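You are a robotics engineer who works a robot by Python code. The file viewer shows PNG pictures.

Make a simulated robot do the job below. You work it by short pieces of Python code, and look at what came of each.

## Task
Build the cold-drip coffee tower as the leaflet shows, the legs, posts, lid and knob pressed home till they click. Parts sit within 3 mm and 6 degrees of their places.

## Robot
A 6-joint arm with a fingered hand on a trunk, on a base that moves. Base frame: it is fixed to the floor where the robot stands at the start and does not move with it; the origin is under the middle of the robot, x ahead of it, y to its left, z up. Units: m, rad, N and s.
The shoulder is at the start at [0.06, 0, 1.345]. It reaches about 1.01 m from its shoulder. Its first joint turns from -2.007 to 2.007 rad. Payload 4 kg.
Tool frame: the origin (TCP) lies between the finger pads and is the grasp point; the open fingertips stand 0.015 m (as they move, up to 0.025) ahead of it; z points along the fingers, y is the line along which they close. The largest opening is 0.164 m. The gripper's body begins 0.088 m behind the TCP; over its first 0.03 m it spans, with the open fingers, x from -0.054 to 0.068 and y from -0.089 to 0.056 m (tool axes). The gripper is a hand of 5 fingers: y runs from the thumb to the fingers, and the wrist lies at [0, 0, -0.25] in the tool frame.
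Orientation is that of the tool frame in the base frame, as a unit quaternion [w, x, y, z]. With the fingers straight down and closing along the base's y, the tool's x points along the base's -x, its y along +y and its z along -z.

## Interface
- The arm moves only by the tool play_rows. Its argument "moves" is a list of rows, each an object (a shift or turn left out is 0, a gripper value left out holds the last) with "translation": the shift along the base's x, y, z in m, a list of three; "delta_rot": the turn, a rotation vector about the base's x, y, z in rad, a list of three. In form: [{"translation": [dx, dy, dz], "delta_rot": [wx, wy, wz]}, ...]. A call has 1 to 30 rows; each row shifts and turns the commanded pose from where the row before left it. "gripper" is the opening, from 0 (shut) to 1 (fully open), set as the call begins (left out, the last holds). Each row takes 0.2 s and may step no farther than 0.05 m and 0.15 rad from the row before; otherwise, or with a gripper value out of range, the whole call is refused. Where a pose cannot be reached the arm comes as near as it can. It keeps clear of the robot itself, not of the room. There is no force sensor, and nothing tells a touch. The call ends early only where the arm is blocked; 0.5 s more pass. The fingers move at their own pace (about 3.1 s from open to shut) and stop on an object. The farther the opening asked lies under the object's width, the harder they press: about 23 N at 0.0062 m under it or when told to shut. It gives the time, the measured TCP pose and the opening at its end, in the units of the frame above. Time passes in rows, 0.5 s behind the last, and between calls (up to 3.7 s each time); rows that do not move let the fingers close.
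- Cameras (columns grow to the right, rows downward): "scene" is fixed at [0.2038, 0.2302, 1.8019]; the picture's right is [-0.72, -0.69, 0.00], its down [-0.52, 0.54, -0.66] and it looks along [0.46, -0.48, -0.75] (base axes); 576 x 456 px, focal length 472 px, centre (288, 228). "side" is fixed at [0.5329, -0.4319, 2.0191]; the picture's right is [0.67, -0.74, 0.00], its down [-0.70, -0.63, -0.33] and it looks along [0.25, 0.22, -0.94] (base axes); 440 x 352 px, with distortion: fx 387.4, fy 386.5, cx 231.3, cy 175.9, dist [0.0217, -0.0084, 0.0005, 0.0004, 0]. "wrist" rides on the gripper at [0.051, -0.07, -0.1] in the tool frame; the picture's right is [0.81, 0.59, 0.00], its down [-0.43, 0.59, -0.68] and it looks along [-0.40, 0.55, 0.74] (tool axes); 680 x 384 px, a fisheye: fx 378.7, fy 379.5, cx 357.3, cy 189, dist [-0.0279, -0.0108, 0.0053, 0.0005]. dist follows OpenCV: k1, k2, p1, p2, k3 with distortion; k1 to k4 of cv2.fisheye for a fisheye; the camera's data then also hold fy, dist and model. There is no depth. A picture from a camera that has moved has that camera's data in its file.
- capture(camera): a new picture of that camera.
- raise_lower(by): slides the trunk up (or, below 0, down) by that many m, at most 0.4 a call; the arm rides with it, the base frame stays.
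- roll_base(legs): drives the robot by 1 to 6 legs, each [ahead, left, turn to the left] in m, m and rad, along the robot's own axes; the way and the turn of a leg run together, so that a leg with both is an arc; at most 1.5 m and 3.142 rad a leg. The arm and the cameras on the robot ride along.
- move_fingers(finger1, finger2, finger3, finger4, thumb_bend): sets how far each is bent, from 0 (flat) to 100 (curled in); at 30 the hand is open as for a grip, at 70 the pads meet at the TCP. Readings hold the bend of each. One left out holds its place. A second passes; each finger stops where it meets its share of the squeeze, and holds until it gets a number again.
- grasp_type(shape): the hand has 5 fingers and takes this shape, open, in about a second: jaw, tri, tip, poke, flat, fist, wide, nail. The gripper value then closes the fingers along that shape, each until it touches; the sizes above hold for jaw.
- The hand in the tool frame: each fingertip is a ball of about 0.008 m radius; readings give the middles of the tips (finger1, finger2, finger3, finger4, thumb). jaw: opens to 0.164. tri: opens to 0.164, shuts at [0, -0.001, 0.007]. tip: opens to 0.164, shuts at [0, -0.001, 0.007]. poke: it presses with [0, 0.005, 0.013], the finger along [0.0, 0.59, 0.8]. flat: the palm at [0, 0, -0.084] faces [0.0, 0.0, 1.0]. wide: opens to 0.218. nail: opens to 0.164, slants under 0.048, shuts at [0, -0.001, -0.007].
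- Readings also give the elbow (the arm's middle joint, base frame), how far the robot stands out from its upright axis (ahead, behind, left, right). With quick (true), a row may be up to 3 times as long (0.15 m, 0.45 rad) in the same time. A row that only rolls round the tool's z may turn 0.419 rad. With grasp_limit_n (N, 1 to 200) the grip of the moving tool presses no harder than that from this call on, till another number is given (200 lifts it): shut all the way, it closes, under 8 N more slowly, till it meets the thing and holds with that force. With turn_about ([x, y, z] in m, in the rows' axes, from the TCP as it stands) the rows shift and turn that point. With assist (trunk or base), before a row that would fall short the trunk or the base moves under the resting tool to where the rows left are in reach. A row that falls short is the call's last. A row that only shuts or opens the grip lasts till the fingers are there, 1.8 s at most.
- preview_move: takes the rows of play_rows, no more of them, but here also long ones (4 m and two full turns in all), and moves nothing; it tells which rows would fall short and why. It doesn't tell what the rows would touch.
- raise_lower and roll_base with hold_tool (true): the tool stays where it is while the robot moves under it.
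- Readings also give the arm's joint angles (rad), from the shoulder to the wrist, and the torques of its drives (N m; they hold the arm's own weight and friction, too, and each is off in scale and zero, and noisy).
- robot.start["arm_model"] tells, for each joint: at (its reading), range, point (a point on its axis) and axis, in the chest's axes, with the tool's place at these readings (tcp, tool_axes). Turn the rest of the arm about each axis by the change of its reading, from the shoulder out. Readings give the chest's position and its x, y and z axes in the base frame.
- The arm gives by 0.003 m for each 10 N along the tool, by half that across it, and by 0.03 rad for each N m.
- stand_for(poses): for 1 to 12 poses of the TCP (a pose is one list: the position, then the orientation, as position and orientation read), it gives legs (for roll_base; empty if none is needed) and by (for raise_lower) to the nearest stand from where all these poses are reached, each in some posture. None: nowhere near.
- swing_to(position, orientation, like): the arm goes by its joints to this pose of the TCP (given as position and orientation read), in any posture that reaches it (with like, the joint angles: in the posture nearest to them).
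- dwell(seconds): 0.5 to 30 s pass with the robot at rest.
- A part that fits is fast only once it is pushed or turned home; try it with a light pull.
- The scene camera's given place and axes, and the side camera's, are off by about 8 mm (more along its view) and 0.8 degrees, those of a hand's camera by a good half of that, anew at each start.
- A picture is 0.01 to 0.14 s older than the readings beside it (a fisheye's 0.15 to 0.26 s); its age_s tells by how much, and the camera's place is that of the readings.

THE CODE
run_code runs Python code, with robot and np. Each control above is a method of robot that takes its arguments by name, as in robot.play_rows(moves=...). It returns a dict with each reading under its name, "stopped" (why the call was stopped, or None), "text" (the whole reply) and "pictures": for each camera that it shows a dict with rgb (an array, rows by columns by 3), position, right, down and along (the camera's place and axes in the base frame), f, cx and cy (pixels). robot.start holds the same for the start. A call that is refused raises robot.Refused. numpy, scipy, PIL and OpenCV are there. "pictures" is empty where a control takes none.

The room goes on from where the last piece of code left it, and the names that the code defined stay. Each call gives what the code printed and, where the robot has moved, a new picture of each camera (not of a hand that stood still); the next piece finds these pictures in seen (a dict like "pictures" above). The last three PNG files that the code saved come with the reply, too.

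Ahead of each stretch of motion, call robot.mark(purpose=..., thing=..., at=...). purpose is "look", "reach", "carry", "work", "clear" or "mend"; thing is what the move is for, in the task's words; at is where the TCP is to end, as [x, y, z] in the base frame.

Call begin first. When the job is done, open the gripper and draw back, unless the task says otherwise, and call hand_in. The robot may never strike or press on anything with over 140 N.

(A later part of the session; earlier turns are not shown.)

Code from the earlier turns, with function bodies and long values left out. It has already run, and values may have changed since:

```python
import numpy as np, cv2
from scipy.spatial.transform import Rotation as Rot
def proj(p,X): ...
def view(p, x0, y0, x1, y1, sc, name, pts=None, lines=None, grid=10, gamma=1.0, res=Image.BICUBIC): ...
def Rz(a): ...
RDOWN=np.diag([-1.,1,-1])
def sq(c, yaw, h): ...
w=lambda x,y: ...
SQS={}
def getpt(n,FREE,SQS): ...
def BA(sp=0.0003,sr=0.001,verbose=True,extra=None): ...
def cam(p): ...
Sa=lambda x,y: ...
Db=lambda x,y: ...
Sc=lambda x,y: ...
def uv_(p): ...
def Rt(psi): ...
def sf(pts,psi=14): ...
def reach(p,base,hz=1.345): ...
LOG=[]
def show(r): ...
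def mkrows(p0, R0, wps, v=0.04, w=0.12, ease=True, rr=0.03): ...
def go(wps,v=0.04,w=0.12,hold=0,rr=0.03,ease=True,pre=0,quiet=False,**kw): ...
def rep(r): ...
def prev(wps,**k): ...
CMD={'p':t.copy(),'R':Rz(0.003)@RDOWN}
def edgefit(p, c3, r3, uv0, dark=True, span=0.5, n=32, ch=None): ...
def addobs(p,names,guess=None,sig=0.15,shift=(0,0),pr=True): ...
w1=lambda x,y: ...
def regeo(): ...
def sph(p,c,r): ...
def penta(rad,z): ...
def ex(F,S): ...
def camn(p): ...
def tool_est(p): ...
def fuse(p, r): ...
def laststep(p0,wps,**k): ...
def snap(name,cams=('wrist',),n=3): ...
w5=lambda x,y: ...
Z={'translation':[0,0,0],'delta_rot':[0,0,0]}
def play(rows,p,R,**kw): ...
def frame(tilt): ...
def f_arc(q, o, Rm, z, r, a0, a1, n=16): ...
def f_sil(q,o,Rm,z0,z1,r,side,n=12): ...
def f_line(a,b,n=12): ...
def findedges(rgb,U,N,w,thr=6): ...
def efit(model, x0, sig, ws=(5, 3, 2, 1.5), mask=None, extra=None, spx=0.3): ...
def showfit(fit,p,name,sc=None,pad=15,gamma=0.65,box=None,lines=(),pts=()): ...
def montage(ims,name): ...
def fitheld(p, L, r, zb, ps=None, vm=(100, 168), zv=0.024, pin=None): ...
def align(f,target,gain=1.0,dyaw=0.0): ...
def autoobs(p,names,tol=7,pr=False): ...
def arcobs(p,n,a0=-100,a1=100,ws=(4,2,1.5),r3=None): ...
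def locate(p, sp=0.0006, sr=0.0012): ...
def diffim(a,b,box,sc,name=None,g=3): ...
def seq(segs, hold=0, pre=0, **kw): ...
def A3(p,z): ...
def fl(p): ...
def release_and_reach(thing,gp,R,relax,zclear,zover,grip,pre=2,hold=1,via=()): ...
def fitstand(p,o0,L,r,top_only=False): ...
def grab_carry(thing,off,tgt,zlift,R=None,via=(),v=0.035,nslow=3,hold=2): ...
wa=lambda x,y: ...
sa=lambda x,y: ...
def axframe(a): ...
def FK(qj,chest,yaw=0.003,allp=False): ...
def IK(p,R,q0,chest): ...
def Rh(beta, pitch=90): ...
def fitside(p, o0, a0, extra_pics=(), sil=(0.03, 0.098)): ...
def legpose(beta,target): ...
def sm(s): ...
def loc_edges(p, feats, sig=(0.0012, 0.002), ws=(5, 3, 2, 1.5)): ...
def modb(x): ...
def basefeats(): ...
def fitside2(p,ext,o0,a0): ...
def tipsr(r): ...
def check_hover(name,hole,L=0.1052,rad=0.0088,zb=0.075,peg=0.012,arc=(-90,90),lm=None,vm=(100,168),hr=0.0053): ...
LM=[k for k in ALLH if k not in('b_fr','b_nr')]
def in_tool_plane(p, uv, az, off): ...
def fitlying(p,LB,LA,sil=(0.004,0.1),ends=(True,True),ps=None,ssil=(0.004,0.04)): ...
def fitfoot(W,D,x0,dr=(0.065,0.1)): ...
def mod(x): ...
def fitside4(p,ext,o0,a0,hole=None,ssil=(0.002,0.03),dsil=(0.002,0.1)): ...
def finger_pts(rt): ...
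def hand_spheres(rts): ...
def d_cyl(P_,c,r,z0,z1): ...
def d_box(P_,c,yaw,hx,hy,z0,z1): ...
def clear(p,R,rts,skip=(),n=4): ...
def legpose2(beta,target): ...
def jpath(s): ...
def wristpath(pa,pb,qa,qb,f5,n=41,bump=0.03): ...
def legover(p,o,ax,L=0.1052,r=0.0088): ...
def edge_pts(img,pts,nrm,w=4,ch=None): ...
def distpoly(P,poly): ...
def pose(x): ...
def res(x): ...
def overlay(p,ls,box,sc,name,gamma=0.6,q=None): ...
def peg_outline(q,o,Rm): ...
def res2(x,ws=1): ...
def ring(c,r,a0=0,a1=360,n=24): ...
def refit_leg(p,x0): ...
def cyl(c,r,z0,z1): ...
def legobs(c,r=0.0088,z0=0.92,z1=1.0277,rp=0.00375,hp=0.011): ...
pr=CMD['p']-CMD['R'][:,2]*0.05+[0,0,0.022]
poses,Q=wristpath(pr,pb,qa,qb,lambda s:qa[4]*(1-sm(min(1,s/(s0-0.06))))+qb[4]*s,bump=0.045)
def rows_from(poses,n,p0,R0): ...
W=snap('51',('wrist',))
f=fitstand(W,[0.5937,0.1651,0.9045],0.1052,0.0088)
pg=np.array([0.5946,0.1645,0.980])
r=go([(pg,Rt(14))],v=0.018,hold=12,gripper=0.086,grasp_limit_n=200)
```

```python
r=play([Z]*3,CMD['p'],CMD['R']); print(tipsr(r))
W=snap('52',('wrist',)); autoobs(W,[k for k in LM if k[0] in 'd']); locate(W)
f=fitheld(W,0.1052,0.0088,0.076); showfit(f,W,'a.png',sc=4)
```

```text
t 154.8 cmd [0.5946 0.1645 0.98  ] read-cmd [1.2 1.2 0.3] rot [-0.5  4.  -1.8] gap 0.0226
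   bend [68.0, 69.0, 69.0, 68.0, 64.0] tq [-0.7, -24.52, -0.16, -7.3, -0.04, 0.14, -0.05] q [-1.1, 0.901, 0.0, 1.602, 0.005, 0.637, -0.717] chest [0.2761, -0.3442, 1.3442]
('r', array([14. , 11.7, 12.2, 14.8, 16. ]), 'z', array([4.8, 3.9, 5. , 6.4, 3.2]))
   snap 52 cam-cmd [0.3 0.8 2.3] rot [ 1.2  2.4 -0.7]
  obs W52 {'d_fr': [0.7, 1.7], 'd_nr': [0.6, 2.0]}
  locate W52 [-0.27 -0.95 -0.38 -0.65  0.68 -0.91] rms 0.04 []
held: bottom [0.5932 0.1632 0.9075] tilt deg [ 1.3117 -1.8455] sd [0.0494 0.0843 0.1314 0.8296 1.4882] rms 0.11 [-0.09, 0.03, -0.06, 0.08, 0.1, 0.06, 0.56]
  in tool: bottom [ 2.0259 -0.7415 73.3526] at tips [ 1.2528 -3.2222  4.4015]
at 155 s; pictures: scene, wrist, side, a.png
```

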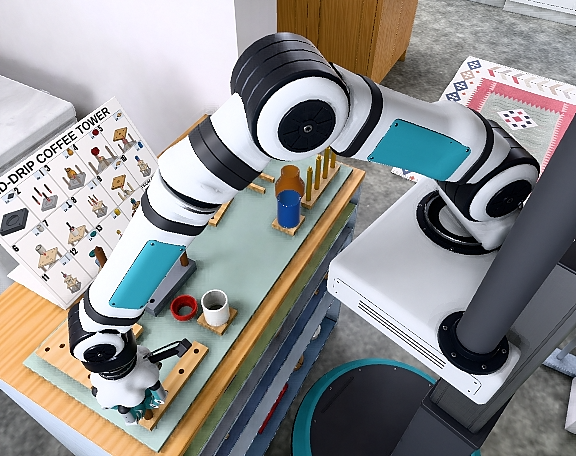

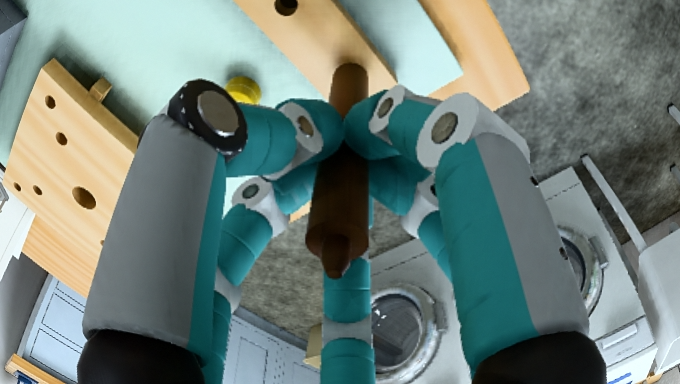

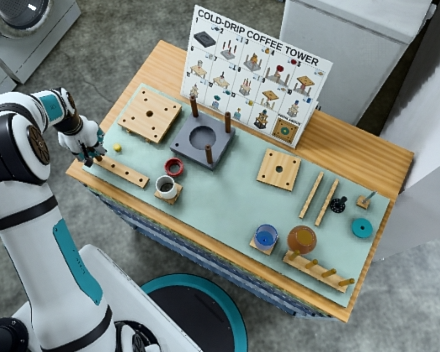

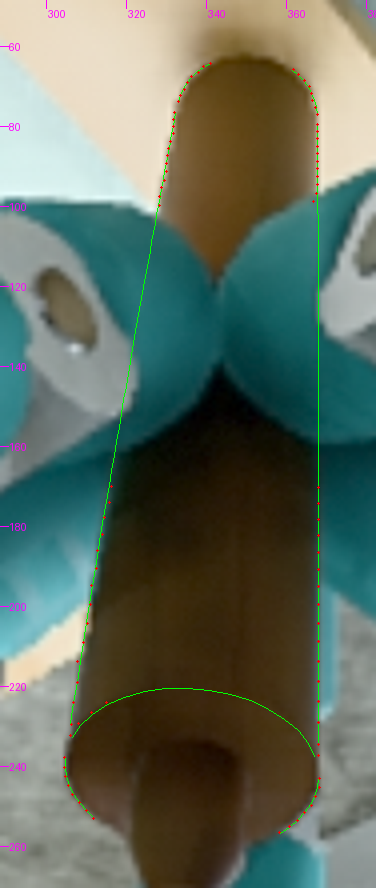

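```python
for i,r_ in enumerate(LOG):
    if 'fingertips' not in r_: continue
    c=r_.get('cmd'); 
    if r_['time_s']>100 and r_['time_s']<149: continue
    ft=np.array(r_['fingertips']); psi=None
    if c is not None:
        M=c[1]@RDOWN.T; psi=np.round(np.degrees(Rot.from_matrix(M).as_rotvec()),0)
    print(i,r_['time_s'],np.round(r_['position'],3),psi,r_['shape'],r_['finger_gap'],[int(b) for b in r_['bend']],np.round(np.hypot(ft[:,0],ft[:,1])*1000,1),np.round(ft[:,2]*1000,1))
```

```text
0 2.8 [ 0.558 -0.737  1.179] None jaw 0.164 [30, 30, 30, 30, 30] [90.  90.3 90.1 88.6 89.6] [6.5 7.2 7.4 6.4 7.5]
1 6.2 [ 0.803 -0.36   1.101] [ 0.  0. 14.] jaw 0.164 [30, 30, 30, 30, 30] [90.  90.3 90.1 88.6 89.6] [6.5 7.2 7.4 6.4 7.5]
2 8.1 [ 0.775 -0.109  1.067] [ 0.  0. 14.] jaw 0.164 [30, 30, 30, 30, 30] [90.  90.3 90.1 88.6 89.6] [6.5 7.2 7.4 6.4 7.5]
3 10.3 [0.631 0.021 1.054] [ 0.  0. 14.] jaw 0.0558 [58, 58, 58, 58, 55] [33.7 34.6 33.7 34.2 36.8] [6.1 5.7 5.6 6.5 6.1]
4 11.9 [0.632 0.021 0.979] [ 0.  0. 14.] jaw 0.0492 [58, 58, 58, 58, 58] [31.8 31.4 32.1 33.3 32.7] [6.8 7.2 6.  7.  5.7]
5 12.4 [0.632 0.02  0.979] None jaw 0.0492 [58, 58, 58, 58, 58] [31.8 31.4 32.1 33.3 32.7] [6.8 7.2 6.  7.  5.7]
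6 15.5 [0.632 0.02  0.979] [ 0.  0. 14.] jaw 0.0124 [68, 67, 67, 67, 67] [13.8 12.9 15.3 15.1 12.9] [6.7 6.1 6.3 7.1 6.4]
7 19.2 [ 0.924 -0.071  1.027] [ 0.  0. 14.] jaw 0.0124 [68, 68, 67, 67, 67] [11.7 12.9 15.3 15.5 12.1] [6.7 6.1 6.3 7.4 4.8]
8 20.7 [ 0.924 -0.071  1.013] [ 1. -1. 14.] jaw 0.0124 [68, 68, 67, 67, 67] [11.7 12.9 15.3 15.5 12.1] [6.7 6.1 6.3 7.4 4.8]
9 22.8 [ 0.922 -0.072  0.998] [ 1. -1. 14.] jaw 0.0124 [68, 68, 67, 67, 67] [11.7 12.9 15.3 15.5 12.1] [6.7 6.1 6.3 7.4 4.8]
10 23.7 [ 0.922 -0.072  0.998] [ 1. -1. 14.] jaw 0.0125 [68, 68, 67, 67, 67] [11.7 12.9 15.3 15.5 12.1] [6.7 6.1 6.3 7.4 4.8]
11 25.2 [ 0.922 -0.072  0.998] [ 1. -1. 14.] jaw 0.0122 [68, 67, 67, 67, 67] [11.7 12.9 15.3 15.5 12.1] [6.7 6.1 6.3 7.4 4.8]
12 26.1 [ 0.923 -0.073  0.997] [ 1. -1. 14.] jaw 0.0186 [67, 66, 64, 65, 65] [14.8 16.7 19.4 17.5 16.5] [6.7 7.  7.  6.8 5.1]
13 30.1 [0.618 0.066 0.979] [ 0.  0. 14.] jaw 0.0427 [59, 59, 60, 60, 60] [29.7 29.4 29.5 29.5 29. ] [6.7 6.5 6.5 6.2 7.1]
14 31.4 [0.618 0.069 0.979] [ 0.  0. 14.] jaw 0.0111 [66, 66, 65, 65, 67] [15.7 15.1 15.4 16.3 14.7] [6.7 8.5 8.5 7.2 7. ]
15 34.7 [0.894 0.041 1.017] [ 0.  0. 14.] jaw 0.0001 [70, 65, 68, 67, 70] [ 5.9  9.5  4.4 10.4  7.6] [ 8.1 10.9 10.4  9.9  7.1]
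16 38.7 [0.785 0.16  0.969] [0. 0. 8.] fingers 0.0506 [41, 50, 56, 36, 56] [67.3 45.8 36.7 76.5 37.1] [ 6.5 12.4  6.4  6.5  7.3]
17 41.2 [0.784 0.157 0.935] [0. 0. 8.] fingers 0.0496 [41, 57, 57, 36, 59] [67.3 34.3 34.6 76.5 30.9] [6.5 8.  7.2 6.5 6.5]
18 43.5 [0.785 0.156 0.936] None fingers 0.0504 [41, 59, 59, 36, 70] [67.3 29.3 29.8 76.5  5.8] [6.5 8.2 7.6 6.5 7.2]
19 44.9 [0.786 0.157 0.94 ] None fingers 0.051 [41, 59, 59, 36, 69] [67.3 28.7 28.9 76.5  5.7] [6.5 9.8 9.9 6.5 3.9]
20 46.2 [0.786 0.157 0.96 ] [0. 0. 8.] fingers 0.0512 [41, 58, 59, 36, 71] [67.3 28.7 28.9 76.5  4.4] [6.5 9.8 9.9 6.5 2.1]
21 47.3 [0.786 0.157 0.96 ] None fingers 0.0255 [54, 58, 58, 36, 72] [40.6 28.7 29.8 76.5  3.4] [ 7.1  9.8 11.   6.5  3.7]
22 52.6 [ 0.812 -0.11   1.327] [ 36. -84.  36.] fingers 0.0251 [54, 58, 58, 36, 72] [40.6 28.7 29.8 76.5  3.4] [ 7.1  9.8 11.   6.5  3.7]
23 56.4 [ 0.809 -0.109  1.048] None fingers 0.0251 [54, 58, 58, 36, 72] [40.6 28.7 29.8 76.5  3.4] [ 7.1  9.8 11.   6.5  3.7]
24 56.9 [ 0.81  -0.109  1.048] None fingers 0.0251 [54, 58, 58, 36, 72] [40.6 28.7 29.8 76.5  3.4] [ 7.1  9.8 11.   6.5  3.7]
25 58.4 [ 0.815 -0.108  1.023] [ 36. -85.  36.] fingers 0.0251 [54, 58, 58, 36, 72] [40.6 28.7 29.8 76.5  3.4] [ 7.1  9.8 11.   6.5  3.7]
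26 60.5 [ 0.813 -0.11   1.006] [ 36. -85.  36.] fingers 0.0252 [54, 59, 58, 36, 73] [40.6 29.8 30.  76.5  2.8] [ 7.1 10.3 11.1  6.5  3. ]
27 61.4 [ 0.815 -0.11   0.999] [ 36. -85.  36.] fingers 0.0254 [54, 59, 57, 36, 73] [40.6 28.4 30.  76.5  2.8] [ 7.1 10.4 11.6  6.5  3. ]
28 62.7 [ 0.816 -0.11   1.008] [ 36. -85.  36.] fingers 0.0254 [54, 58, 59, 36, 73] [40.6 30.9 27.6 76.5  2.8] [ 7.1 10.3 11.   6.5  3. ]
29 68.0 [ 0.816 -0.108  1.289] None fingers 0.0387 [47, 52, 52, 36, 59] [54.4 44.5 45.1 76.5 30.8] [6.9 7.4 7.5 6.5 5.3]
30 72.0 [0.606 0.114 1.058] [ 0.  0. 14.] jaw 0.0461 [59, 59, 59, 59, 59] [31.3 29.8 30.6 29.9 30.8] [6.8 6.6 6.9 6.3 5.3]
31 73.4 [0.605 0.118 0.98 ] [ 0.  0. 14.] jaw 0.0461 [59, 59, 59, 59, 59] [31.3 29.8 30.6 29.9 30.8] [6.8 6.6 6.9 6.3 5.3]
32 75.5 [0.605 0.118 0.98 ] [ 0.  0. 14.] jaw 0.012 [68, 68, 67, 67, 67] [12.3 12.6 14.2 15.7 13.9] [5.7 6.1 6.9 5.9 5.8]
33 76.8 [0.606 0.117 1.002] [ 0.  0. 14.] jaw 0.0119 [68, 68, 67, 67, 67] [12.3 12.6 13.9 15.7 13.9] [5.7 6.1 6.5 5.9 5.8]
34 80.4 [0.895 0.042 1.018] [ 0.  0. 14.] jaw 0.0 [67, 67, 67, 69, 70] [6.5 6.2 5.  9.5 9.4] [9.6 9.4 9.9 6.8 8.5]
35 93.3 [0.719 0.049 0.985] [ 0.  0. 33.] poke 0.0 [75, 75, 76, 75, 81] [26.5 27.4 27.4 25.5  0.6] [-31.4 -32.3 -31.7 -30.9   7.2]
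36 95.5 [0.719 0.049 0.985] None fingers 0.0368 [75, 75, 77, 75, 62] [26.5 27.4  9.5 25.5 29.7] [-31.4 -32.3 -15.4 -30.9   8.3]
37 97.6 [0.72  0.048 0.956] [ 0.  0. 33.] fingers 0.0323 [75, 75, 61, 75, 62] [26.5 27.4 25.8 25.5 22.9] [-31.4 -32.3   6.7 -30.9   5.4]
38 99.7 [0.721 0.048 0.908] [ 0.  0. 33.] fingers 0.0323 [75, 75, 61, 75, 62] [26.5 27.4 26.7 25.5 22.9] [-31.4 -32.3   6.9 -30.9   5.4]
64 149.1 [0.595 0.164 1.059] [-0.  0. 14.] poke 0.0 [75, 75, 75, 76, 84] [27.  27.1 26.8 26.2  0.2] [-31.7 -32.  -31.4 -31.7   5.8]
65 154.0 [0.596 0.166 0.98 ] [ 0.  0. 14.] jaw 0.0227 [68, 69, 69, 68, 64] [14.  11.7 12.2 14.8 16. ] [4.8 3.9 5.  6.4 3.2]
66 154.8 [0.596 0.166 0.98 ] [ 0.  0. 14.] jaw 0.0226 [68, 69, 69, 68, 64] [14.  11.7 12.2 14.8 16. ] [4.8 3.9 5.  6.4 3.2]
at 155 s; pictures: none, as the robot has not moved
```

```python
r=robot.move_fingers(finger1=67,finger2=67,finger3=67,finger4=67,thumb_bend=67); r['cmd']=(CMD['p'].copy(),CMD['R'].copy()); LOG.append(r); rep(r); print(tipsr(r))
W=snap('53',('wrist',)); autoobs(W,[k for k in LM if k[0] in 'd']); locate(W)
f=fitheld(W,0.1052,0.0088,0.075); showfit(f,W,'a.png',sc=4)
```

```text
t 156.1 cmd [0.5946 0.1645 0.98  ] read-cmd [1.2 1.2 0.4] rot [-0.2  2.  -1.8] gap 0.0029
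   bend [67.0, 67.0, 66.0, 67.0, 64.0] tq [-0.81, -24.83, -0.35, -7.09, -0.02, 0.15, -0.09] q [-1.1, 0.901, 0.0, 1.602, 0.003, 0.639, -0.717] chest [0.276, -0.3443, 1.3442]
('r', array([15. , 15.9, 16.6, 14.8, 17.8]), 'z', array([6.4, 5.6, 6. , 6.7, 5.8]))
   snap 53 cam-cmd [0.3 0.7 2.5] rot [ 0.8  2.2 -0.7]
  obs W53 {'d_fr': [0.5, 1.9], 'd_nr': [0.5, 2.2]}
  locate W53 [-0.36 -1.04 -0.29 -0.87  0.33 -0.95] rms 0.06 []
held: bottom [0.5931 0.1645 0.9053] tilt deg [0.2172 1.6308] sd [0.0526 0.091  0.1726 0.8621 1.9341] rms 0.22 [-0.14, 0.17, -0.02, 0.06, 0.49, 0.19, 0.63]
  in tool: bottom [ 1.8411  0.6576 75.5789] at tips [1.3182 2.5014 7.6059]
at 156 s; pictures: scene, wrist, side, a.png
```

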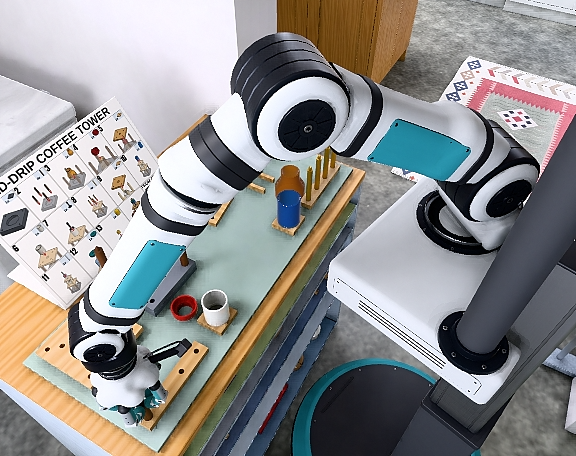

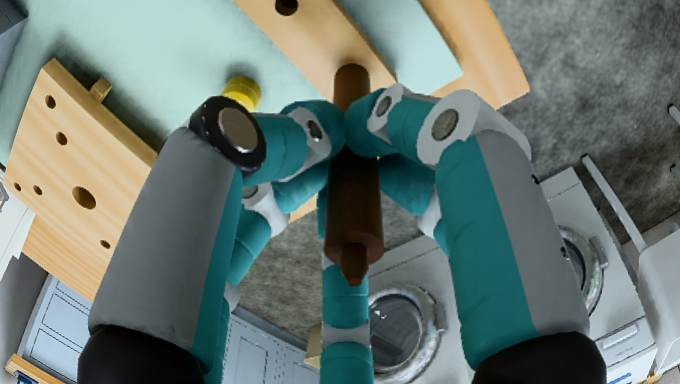

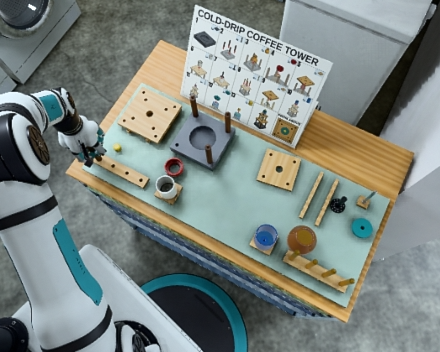

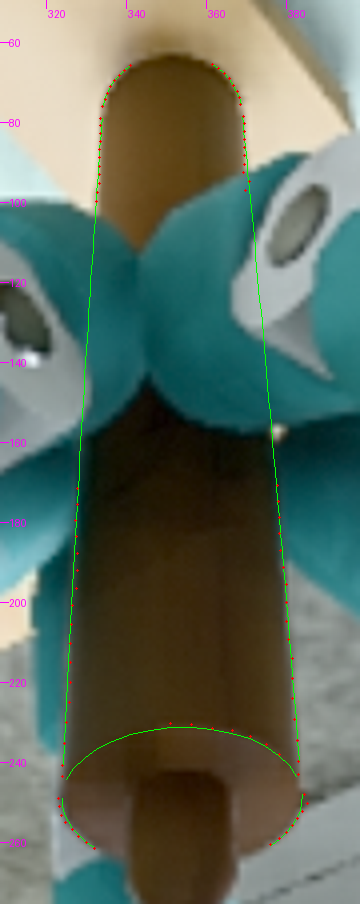

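```python
robot.mark(purpose='carry',thing='fourth leg',at=[0.7823,0.0132,0.998])
r=go([(CMD['p']+[0,0,0.018],CMD['R'])],v=0.006,pre=2,hold=2); print(tipsr(r))
W=snap('54',('wrist',)); autoobs(W,[k for k in LM if k[0] in 'd']); locate(W)
f=fitheld(W,0.1052,0.0088,0.075); showfit(f,W,'a.png',sc=4)
```

```text
t 158.4 cmd [0.5946 0.1645 0.998 ] read-cmd [ 0.9 -0.5  0.2] rot [-0.5  4.  -1.8] gap 0.0000
   bend [67.0, 64.0, 66.0, 68.0, 67.0] tq [-1.18, -24.33, -0.14, -7.68, -0.04, 0.08, -0.05] q [-1.101, 0.862, 0.0, 1.616, 0.003, 0.663, -0.716] chest [0.2761, -0.3443, 1.3442]
('r', array([14.9, 20. , 17.2, 13.9, 13. ]), 'z', array([5.6, 7. , 5.3, 6.2, 5.3]))
   snap 54 cam-cmd [-0.8  1.   0.8] rot [ 1.6  2.3 -1.9]
  obs W54 {'d_fr': [1.1, 0.2], 'd_nr': [1.3, 0.1]}
  locate W54 [-0.6   0.01 -0.39 -0.14  1.04 -0.28] rms 0.07 []
held: bottom [0.5936 0.1626 0.9178] tilt deg [3.301  5.3976] sd [0.0734 0.1206 0.2485 1.6879 3.0866] rms 0.31 [-0.45, 0.08, 0.12, -0.23, -0.06, -0.02, 0.22]
  in tool: bottom [ 1.7439 -1.2302 80.9567] at tips [-3.4235  4.1104 13.364 ]
at 158 s; pictures: scene, wrist, side, a.png
```

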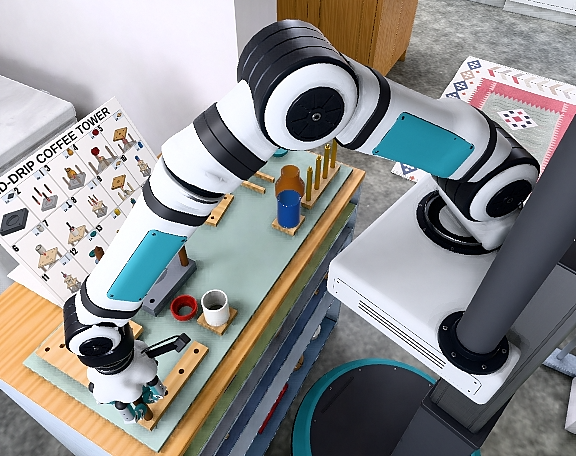

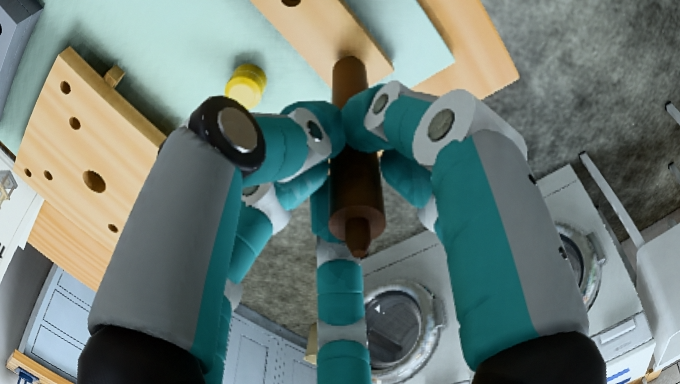

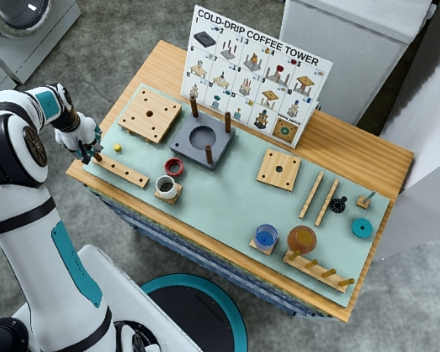

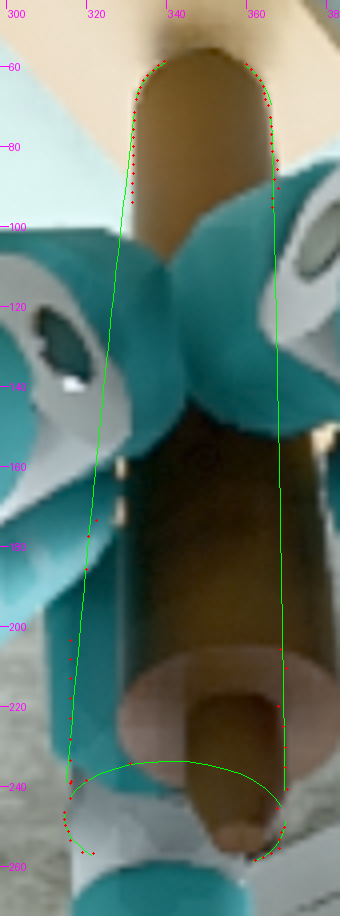

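```python
def fitheld2(p,L,r,zbs,vm=(100,168),starts=((0,0),(0.03,0.03),(-0.03,0.03),(0.03,-0.03),(-0.03,-0.03)),offs=((0,0),)):
    q=camn(p); t,R=tool_est(p)
    def mod(x):
        o=x[:3]; Rm=frame(x[3:5]); F=[]
        F+=[(p,q,f_sil(q,o,Rm,0.002,L-0.003,r,s,50)) for s in (1,-1)]+[(p,q,f_arc(q,o,Rm,0,r,20,80,8)),(p,q,f_arc(q,o,Rm,0,r,-80,-20,8))]
        F+=[(p,q,f_arc(q,o,Rm,L,r,85,130,8)),(p,q,f_arc(q,o,Rm,L,r,-130,-85,8)),(p,q,f_arc(q,o,Rm,L,r,-70,70),0.4)]
        return F
    mask=lambda pp,U:((U[:,1]<vm[0])|(U[:,1]>vm[1]))
    out=[]
    for zb in zbs:
      for of in offs:
        for tl in starts:
            x0=list(t+R@np.array([of[0],of[1],zb]))+list(tl)
            try: f=efit(mod,x0,[.004,.004,.004,.06,.06],ws=(8,5,3,2,1.5),mask=mask)
            except Exception as e: continue
            out.append(f)
    out.sort(key=lambda f:f['rms'])
    for f in out[:4]: print('  ',np.round(f['x'][:3],4),np.round(np.degrees(f['x'][3:5]),2),'rms %.2f'%f['rms'])
    f=out[0]; x=f['x']; f['o']=x[:3]; f['ax']=frame(x[3:5])[:,2]; f['t']=t; f['R']=R; f['all']=out
    zb=(R.T@(x[:3]-t))[2]
    print('held: bottom',x[:3],'tilt deg',np.degrees(x[3:5]),' in tool: bottom',R.T@(x[:3]-t)*1000,'at tips',R.T@(x[:3]+f['ax']*(zb-0.007)-t)*1000); return f
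f=fitheld2(W,0.1052,0.0088,(0.082,0.087,0.092),offs=((0.0018,0.0006),)); showfit(f,W,'a.png',sc=4)
print(np.array(r['fingertips'])*1000)
```

```text
[0.595  0.1651 0.9109] [-1.38  1.45] rms 0.17
   [0.5944 0.1641 0.9141] [-1.22  1.53] rms 0.23
   [0.5944 0.164  0.9141] [-1.23  1.51] rms 0.24
   [0.5944 0.164  0.9141] [-1.23  1.51] rms 0.24
held: bottom [0.595  0.1651 0.9109] tilt deg [-1.3768  1.4477]  in tool: bottom [-0.1769  0.8172 87.8366] at tips [1.4093 3.3466 7.0552]
[[ 12.7  -7.8   5.6]
 [ 15.4  12.8   7. ]
 [-14.2   9.7   5.3]
 [-11.9  -7.2   6.2]
 [  0.  -13.    5.3]]
at 158 s; pictures: a.png
```

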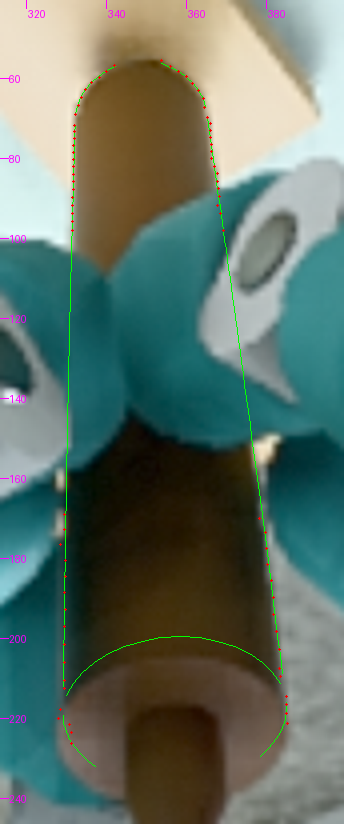

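```python
for i in [5,6,7,11,14,32,33,65,66,67,68]:
    r_=LOG[i]; ft=np.array(r_['fingertips'])*1000
    az=(np.degrees(np.arctan2(ft[:,1],ft[:,0]))-np.array([-18,54,126,198,-90])+180)%360-180
    print(i,r_['time_s'],r_['finger_gap'],[int(b) for b in r_['bend']],'r',np.round(np.hypot(ft[:,0],ft[:,1]),1),'side mm',np.round(np.radians(az)*np.hypot(ft[:,0],ft[:,1]),1),'z',ft[:,2])
print(robot.start.keys())
print(robot.start['text'][:3000])
```

```text
5 12.4 0.0492 [58, 58, 58, 58, 58] r [31.8 31.4 32.1 33.3 32.7] side mm [ 0.2 -0.7 -0.1 -0.2 -0.4] z [6.8 7.2 6.  7.  5.7]
6 15.5 0.0124 [68, 67, 67, 67, 67] r [13.8 12.9 15.3 15.1 12.9] side mm [-1.   0.2  0.5  1.   0.3] z [6.7 6.1 6.3 7.1 6.4]
7 19.2 0.0124 [68, 68, 67, 67, 67] r [11.7 12.9 15.3 15.5 12.1] side mm [0.3 0.2 0.5 0.4 0.5] z [6.7 6.1 6.3 7.4 4.8]
11 25.2 0.0122 [68, 67, 67, 67, 67] r [11.7 12.9 15.3 15.5 12.1] side mm [0.3 0.2 0.5 0.4 0.5] z [6.7 6.1 6.3 7.4 4.8]
14 31.4 0.0111 [66, 66, 65, 65, 67] r [15.7 15.1 15.4 16.3 14.7] side mm [-0.1 -0.9 -0.2 -0.1  0. ] z [6.7 8.5 8.5 7.2 7. ]
32 75.5 0.012 [68, 68, 67, 67, 67] r [12.3 12.6 14.2 15.7 13.9] side mm [ 0.5  0.7 -0.8 -0.6 -0.4] z [5.7 6.1 6.9 5.9 5.8]
33 76.8 0.0119 [68, 68, 67, 67, 67] r [12.3 12.6 13.9 15.7 13.9] side mm [ 0.5  0.7  0.1 -0.6 -0.4] z [5.7 6.1 6.5 5.9 5.8]
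65 154.0 0.0227 [68, 69, 69, 68, 64] r [14.  11.7 12.2 14.8 16. ] side mm [-0.7 -0.1  0.5  1.   0. ] z [4.8 3.9 5.  6.4 3.2]
66 154.8 0.0226 [68, 69, 69, 68, 64] r [14.  11.7 12.2 14.8 16. ] side mm [-0.7 -0.1  0.5  1.   0. ] z [4.8 3.9 5.  6.4 3.2]
67 156.1 0.0029 [67, 67, 66, 67, 64] r [15.  15.9 16.6 14.8 17.8] side mm [-2.2  1.5 -1.3  2.4 -0.3] z [6.4 5.6 6.  6.7 5.8]
68 158.4 0.0 [67, 64, 66, 68, 67] r [14.9 20.  17.2 13.9 13. ] side mm [-3.5 -5.   5.9  3.2  0. ] z [5.6 7.  5.3 6.2 5.3]
dict_keys(['stopped', 'text', 'time_s', 'position', 'orientation', 'finger_gap', 'shape', 'bend', 'fingertips', 'joint angles', 'joint torques', 'elbow', 'trunk travel left (down, up)', 'robot x, y, heading', 'stands out', 'chest position', 'chest axes', 'pictures', 'arm_model'])
time_s: 0.0
position: [0.2847, -0.3887, 1.1786]
orientation: [-0.001, 0.0, 1.0, -0.002]
finger_gap: 0.164
shape: jaw
bend: [30.0, 30.0, 30.0, 30.0, 30.0]
fingertips: [[0.0855, -0.028, 0.0065], [0.0535, 0.0727, 0.0072], [-0.0528, 0.073, 0.0074], [-0.0841, -0.0279, 0.0064], [0.0006, -0.0896, 0.0075]]
joint angles: [1.049, 0.255, 0.0, 2.068, 0.0, 0.819, -2.62]
joint torques: [-0.78, -15.74, -0.24, -8.66, -0.03, 0.0, -0.08]
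elbow: [0.1226, -0.1067, 1.6818]
trunk travel left (down, up): [-0.873, 0.117]
robot x, y, heading: [0.0023, 0.0008, -0.001]
stands out: [0.38, 0.308, 0.308, 0.488]
chest position: [0.0, -0.0006, 1.3449]
chest axes: [[1.0, 0.0, -0.0004], [0.0, 1.0, 0.0005], [0.0004, -0.0005, 1.0]]
at 158 s; pictures: none, as the robot has not moved
```

```python
robot.mark(purpose='mend',thing='fourth leg',at=[0.5946,0.1645,0.990])
r=go([(np.array([0.5946,0.1645,0.990]),CMD['R'])],v=0.003)
r=play([Z]*4,CMD['p'],CMD['R'],gripper=0.17); print(tipsr(r))
def sidedef(r_):
    ft=np.array(r_['fingertips'])*1000; rr=np.hypot(ft[:,0],ft[:,1])
    az=(np.degrees(np.arctan2(ft[:,1],ft[:,0]))-np.array([-18,54,126,198,-90])+180)%360-180
    print('   r',np.round(rr,1),'side',np.round(np.radians(az)*rr,1),'z',np.round(ft[:,2],1))
sidedef(r)
W=snap('55',('wrist',)); autoobs(W,[k for k in LM if k[0] in 'd']); locate(W)
f=fitheld2(W,0.1052,0.0088,(0.086,),offs=((0.001,0.0),)); showfit(f,W,'a.png',sc=4)
```

```text
t 159.8 cmd [0.5946 0.1645 0.99  ] read-cmd [-0.2  1.4 -0.3] rot [-2.5  3.7 -1.8] gap 0.0000
   bend [67.0, 66.0, 67.0, 67.0, 68.0] tq [-0.68, -24.69, -0.33, -7.06, 0.0, -0.02, -0.1] q [-1.101, 0.88, 0.0, 1.607, 0.003, 0.653, -0.716] chest [0.2761, -0.3443, 1.3442]
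t 161.7 cmd [0.5946 0.1645 0.99  ] read-cmd [ 1.1  0.5 -0.2] rot [-0.2  2.  -1.8] gap 0.0298
   bend [63.0, 63.0, 63.0, 64.0, 63.0] tq [-0.88, -24.46, -0.23, -7.46, 0.05, 0.07, -0.1] q [-1.101, 0.88, 0.0, 1.611, 0.003, 0.651, -0.716] chest [0.2761, -0.3443, 1.3442]
('r', array([22.9, 21.6, 22.3, 21.4, 21.9]), 'z', array([6.8, 5.4, 5.5, 5.6, 5.9]))
   r [22.9 21.6 22.3 21.4 21.9] side [-0.1  0.1  0.5  1.1  0. ] z [6.8 5.4 5.5 5.6 5.9]
   snap 55 cam-cmd [-0.  -0.2  2. ] rot [ 0.2  3.1 -1.8]
  obs W55 {'d_fr': [-0.1, 0.6], 'd_nr': [-0.2, 0.7]}
  locate W55 [ 0.09 -0.34  0.02 -0.23 -0.01 -0.36] rms 0.02 []
   [0.5936 0.1643 0.9055] [-0.1  -0.18] rms 0.19
   [0.5936 0.1643 0.9055] [-0.1  -0.18] rms 0.19
   [0.5942 0.1657 0.9017] [-0.5  -1.08] rms 0.22
   [0.5942 0.1664 0.8999] [ 2.24 -1.54] rms 0.33
held: bottom [0.5936 0.1643 0.9055] tilt deg [-0.1014 -0.1816]  in tool: bottom [ 1.1428  0.1484 85.1953] at tips [ 1.5624 -0.0105  7.0013]
at 162 s; pictures: scene, wrist, side, a.png
```

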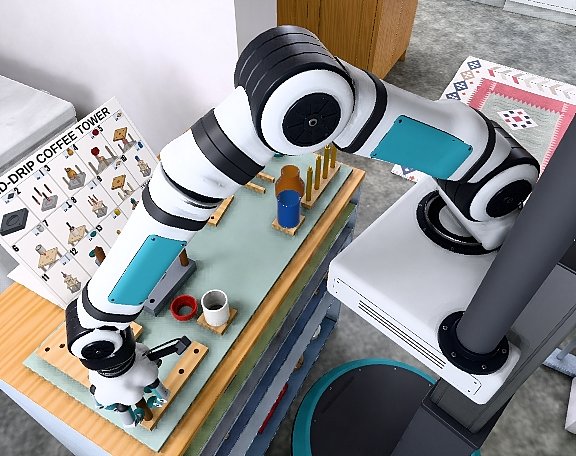

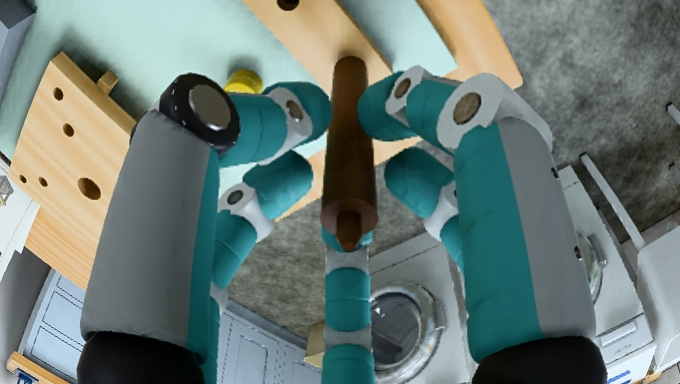

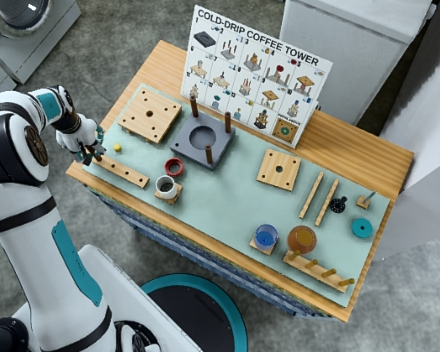

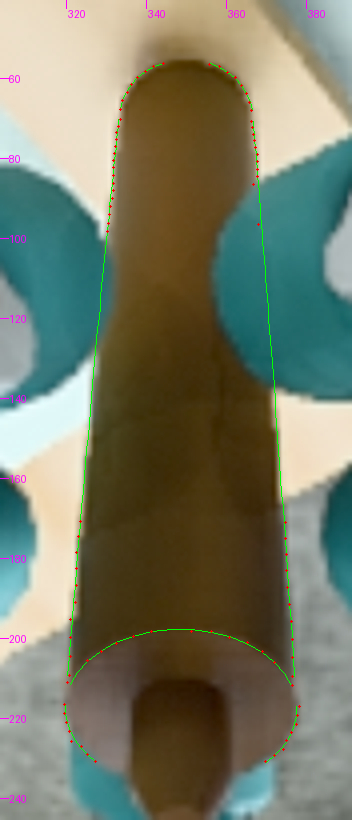

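```python
pg=CMD['p']+CMD['R']@np.array([0.0011,0,0])
r=play([{'translation':(pg-CMD['p']).tolist()}]+[Z]*7,pg,CMD['R'],gripper=0,grasp_limit_n=8); sidedef(r)
W=snap('56',('wrist',)); autoobs(W,[k for k in LM if k[0] in 'd']); locate(W)
f=fitheld2(W,0.1052,0.0088,(0.085,),offs=((0.0,0.0),)); showfit(f,W,'a.png',sc=4)
```

```text
t 163.8 cmd [0.5935 0.1642 0.99  ] read-cmd [0.8 1.5 0.2] rot [-0.2  2.  -1.8] gap 0.0133
   bend [67.0, 67.0, 66.0, 67.0, 67.0] tq [-0.87, -24.85, -0.17, -7.31, -0.02, 0.08, -0.06] q [-1.103, 0.878, 0.0, 1.613, 0.003, 0.649, -0.714] chest [0.2761, -0.3443, 1.3442]
   r [14.7 14.7 16.1 14.8 13.7] side [ 0.3 -0.8  0.3  0.  -0.1] z [5.3 7.  6.1 6.1 7.1]
   snap 56 cam-cmd [ 0.7 -0.1  1.1] rot [ 0.   1.3 -1.8]
  obs W56 {'d_fr': [0.1, 1.0]}
  locate W56 [-0.05 -0.56 -0.08 -0.46  0.14 -0.59] rms 0.03 []
   [0.5934 0.1646 0.9052] [-0.16 -0.66] rms 0.17
   [0.5934 0.1646 0.9052] [-0.16 -0.66] rms 0.17
   [0.5928 0.1634 0.9087] [0.27 0.23] rms 0.34
   [0.5931 0.1647 0.9054] [ 2.51 -1.64] rms 0.41
held: bottom [0.5934 0.1646 0.9052] tilt deg [-0.1566 -0.6609]  in tool: bottom [ 0.5166  0.3713 85.0359] at tips [ 1.0978 -0.443   7.0064]
at 164 s; pictures: scene, wrist, side, a.png
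```

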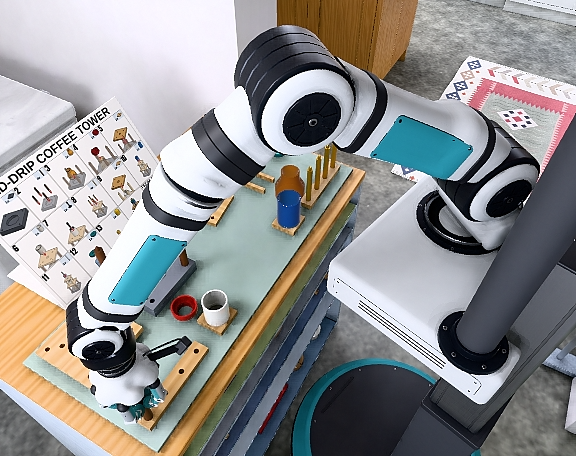

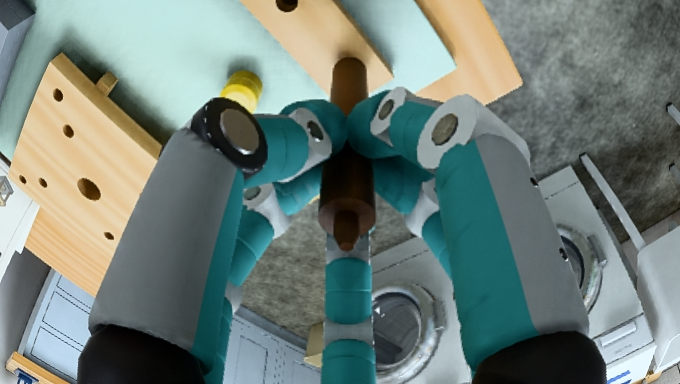

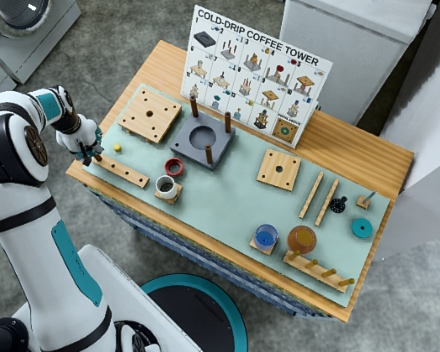

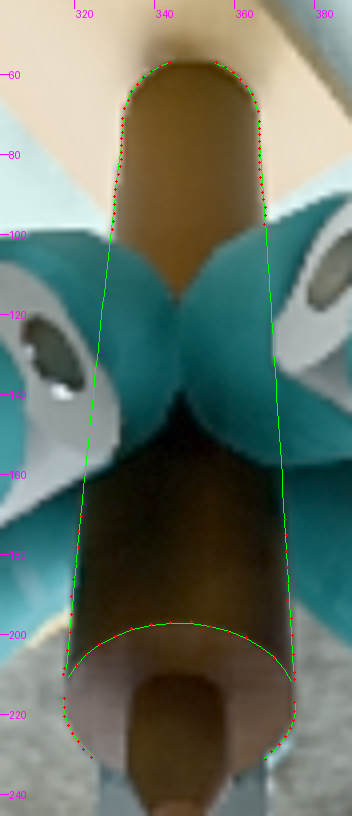

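```python
robot.mark(purpose='carry',thing='fourth leg',at=[0.7823,0.0132,1.0075])
p0=CMD['p'].copy()
r=go([(p0+[0,0,0.022],Rt(14))],v=0.007); sidedef(r)
ft=np.array(r['fingertips'])*1000; rr=np.hypot(ft[:,0],ft[:,1])
az=(np.degrees(np.arctan2(ft[:,1],ft[:,0]))-np.array([-18,54,126,198,-90])+180)%360-180
if np.abs(np.radians(az)*rr).max()<1.6 and rr.min()>12.5:
    ph=np.array([0.7823+0.0008,0.0132-0.0003,1.026])
    r=go([(p0+[0.005,-0.004,0.047],Rt(14)),(ph+[-0.004,0.003,0.011],Rt(14)),(ph,Rt(14))],v=0.026,hold=2,rr=0.015); sidedef(r)
    W,S=snap('57',('wrist','scene'))
    print(W['name'])
```

```text
t 165.1 cmd [0.5935 0.1642 1.012 ] read-cmd [ 1.1  0.3 -0.1] rot [-0.2  2.  -1.8] gap 0.0135
   bend [67.0, 67.0, 67.0, 67.0, 67.0] tq [-1.26, -23.76, -0.35, -7.92, -0.04, 0.18, -0.01] q [-1.103, 0.833, 0.0, 1.628, 0.003, 0.679, -0.712] chest [0.276, -0.3444, 1.3442]
   r [13.6 14.7 14.4 14.8 14.5] side [ 0.1 -0.8  0.1  0.  -0.4] z [6.4 7.  5.9 6.1 6.7]
t 168.0 cmd [0.7831 0.0129 1.026 ] read-cmd [ 0.4  2.1 -0.8] rot [-0.5  4.  -1.8] gap 0.0133
   bend [67.0, 66.0, 67.0, 68.0, 67.0] tq [-0.88, -24.46, -0.36, -7.88, -0.11, -0.03, -0.04] q [-0.679, 0.812, 0.0, 1.623, 0.003, 0.707, -1.138] chest [0.2775, -0.346, 1.3446]
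   r [14.7 14.7 14.4 13.6 12.9] side [-0.7 -0.8  0.1  0.5  0.7] z [6.5 7.  5.9 6.1 6.1]
   snap 57 cam-cmd [0.8 2.2 0.4] rot [-0.6  2.  -1.4]
W57
at 168 s; pictures: scene, wrist, side
```

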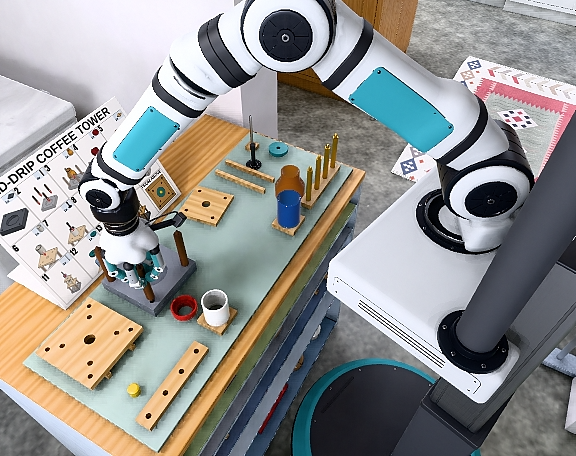

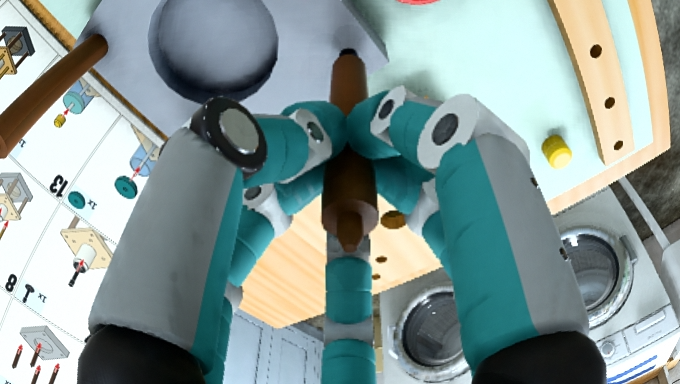

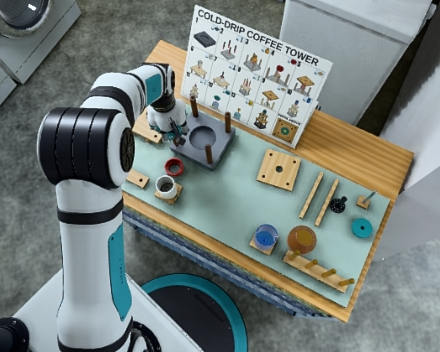

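```python
q=cam(W); C,H=basefeats()
def vis(p,P,box=(3,3,677,381),q=None):
    uv=proj(q or cam(p),P); return P[(uv[:,0]>box[0])&(uv[:,1]>box[1])&(uv[:,0]<box[2])&(uv[:,1]<box[3])]
ln=lambda a,b,s0,s1,n=12:a+(b-a)*np.linspace(s0,s1,n)[:,None]
wr=vis(W,ring(list(SQS['b'][:3]),0.0416,0,360,60),(3,3,677,92))
en=vis(W,ln(C[3],C[2],0.02,0.6,24)); ef=vis(W,ln(C[0],C[1],0.2,0.7,20))
print(np.round(proj(q,C)),np.round(proj(q,H)))
hc=f_arc(q,H[3],np.eye(3),0,0.0053,-70,70,12)
ra=ring(list(SQS['b'][:3]),0.0416,0,360,60); uv=proj(q,ra)
wr1=ring(list(SQS['b'][:3]),0.0416,-50,50,16); wr2=ring(list(SQS['b'][:3]),0.0416,130,230,16)
overlay(W,[wr1,wr2,en,ef,hc],(0,0,450,200),3,'a.png')
view(W,320,35,380,110,10,'b.png',gamma=0.6)
```

```text
[[ 219.  178.]
 [  73.   45.]
 [ 219. -134.]
 [ 390.   61.]] [[216. 153.]
 [ 99.  44.]
 [215. -94.]
 [349.  55.]]
at 168 s; pictures: a.png, b.png
```

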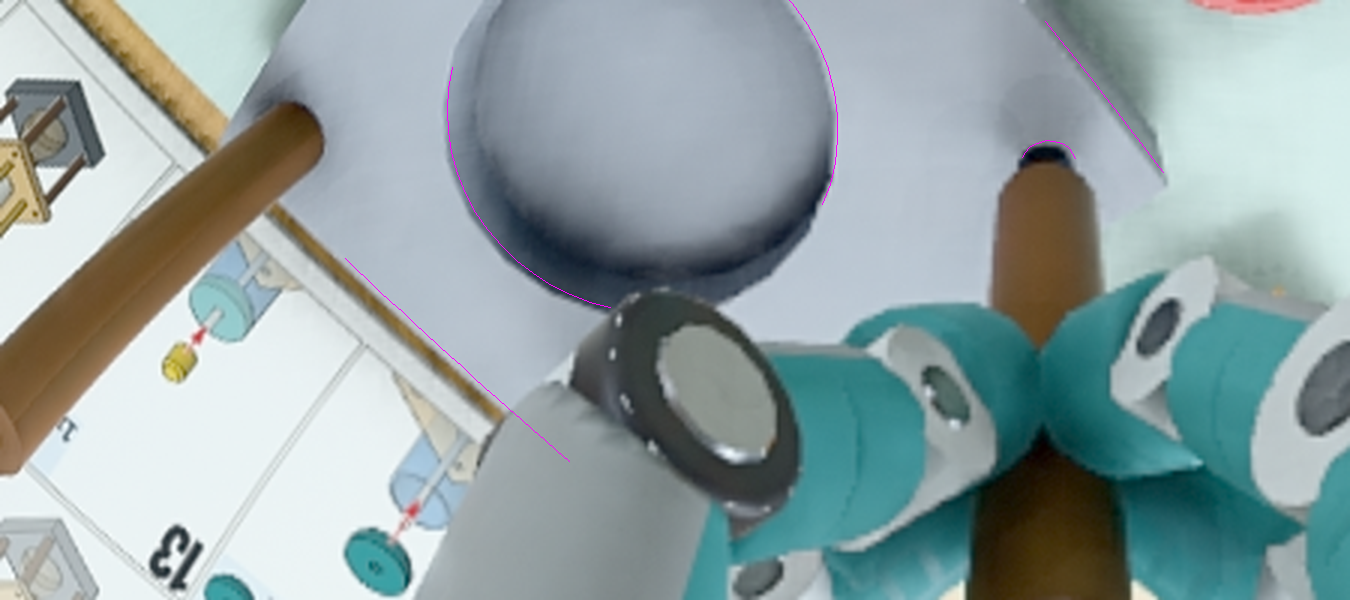

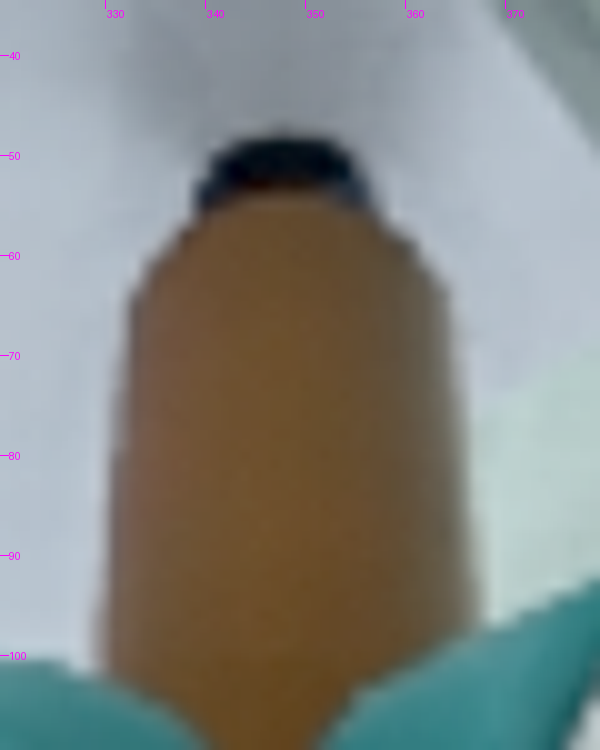

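```python
hc=f_arc(q,H[3],np.eye(3),0,0.0053,-65,65,12); ef=ln(C[0],C[1],0.36,0.72,14)
wr1=vis(W,ring(list(SQS['b'][:3]),0.0416,-50,35,16)); wr2=vis(W,ring(list(SQS['b'][:3]),0.0416,130,215,16))
fl_=loc_edges(W,[hc,ef,wr1,wr2,en],ws=(4,3,2,1.5)); print(fl_['sd']*1000)
f=fitheld2(W,0.1052,0.0088,(0.085,),offs=((0.0,0.0),))
tip=f['o']-0.012*f['ax']; print('tip-hole',(tip-H[3])*1000,'tool-cmd',(f['t']-CMD['p'])*1000)
qs=cam(S); u=proj(qs,H[3])[0]
montage([showfit(f,W,None,sc=3.3,box=(290,20,410,300)),overlay(W,[hc,ring(tip,0.0035),ring(f['o']-0.0098*f['ax'],0.0048)],(320,35,380,110),8,None),
  overlay(S,legover(S,f['o'],f['ax'])[1]+[ring(H[3],0.0053)],(int(u[0])-20,int(u[1])-30,int(u[0])+15,int(u[1])+10),14,None)],'a.png')
```

```text
loc W57 [ 0.07 -0.11  0.12 -3.42 -1.65 -2.91] rms 0.11 [0.09, -0.01, -0.0, 0.02, -0.05]
[0.4645 0.6548 0.436  3.1964 2.1571 1.6437]
   [0.782  0.0135 0.9401] [-0.19  0.65] rms 0.18
   [0.782  0.0135 0.9401] [-0.2   0.65] rms 0.18
   [0.782  0.0135 0.9401] [-0.2   0.65] rms 0.18
   [0.782  0.0135 0.9401] [-0.2   0.65] rms 0.18
held: bottom [0.782  0.0135 0.9401] tilt deg [-0.1944  0.6535]  in tool: bottom [ 0.8912 -0.9601 85.2231] at tips [ 1.5149 -0.0922  7.0073]
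tip-hole [-0.1741  0.1888  5.5913] tool-cmd [ 0.176   1.9446 -0.6699]
at 168 s; pictures: a.png
```

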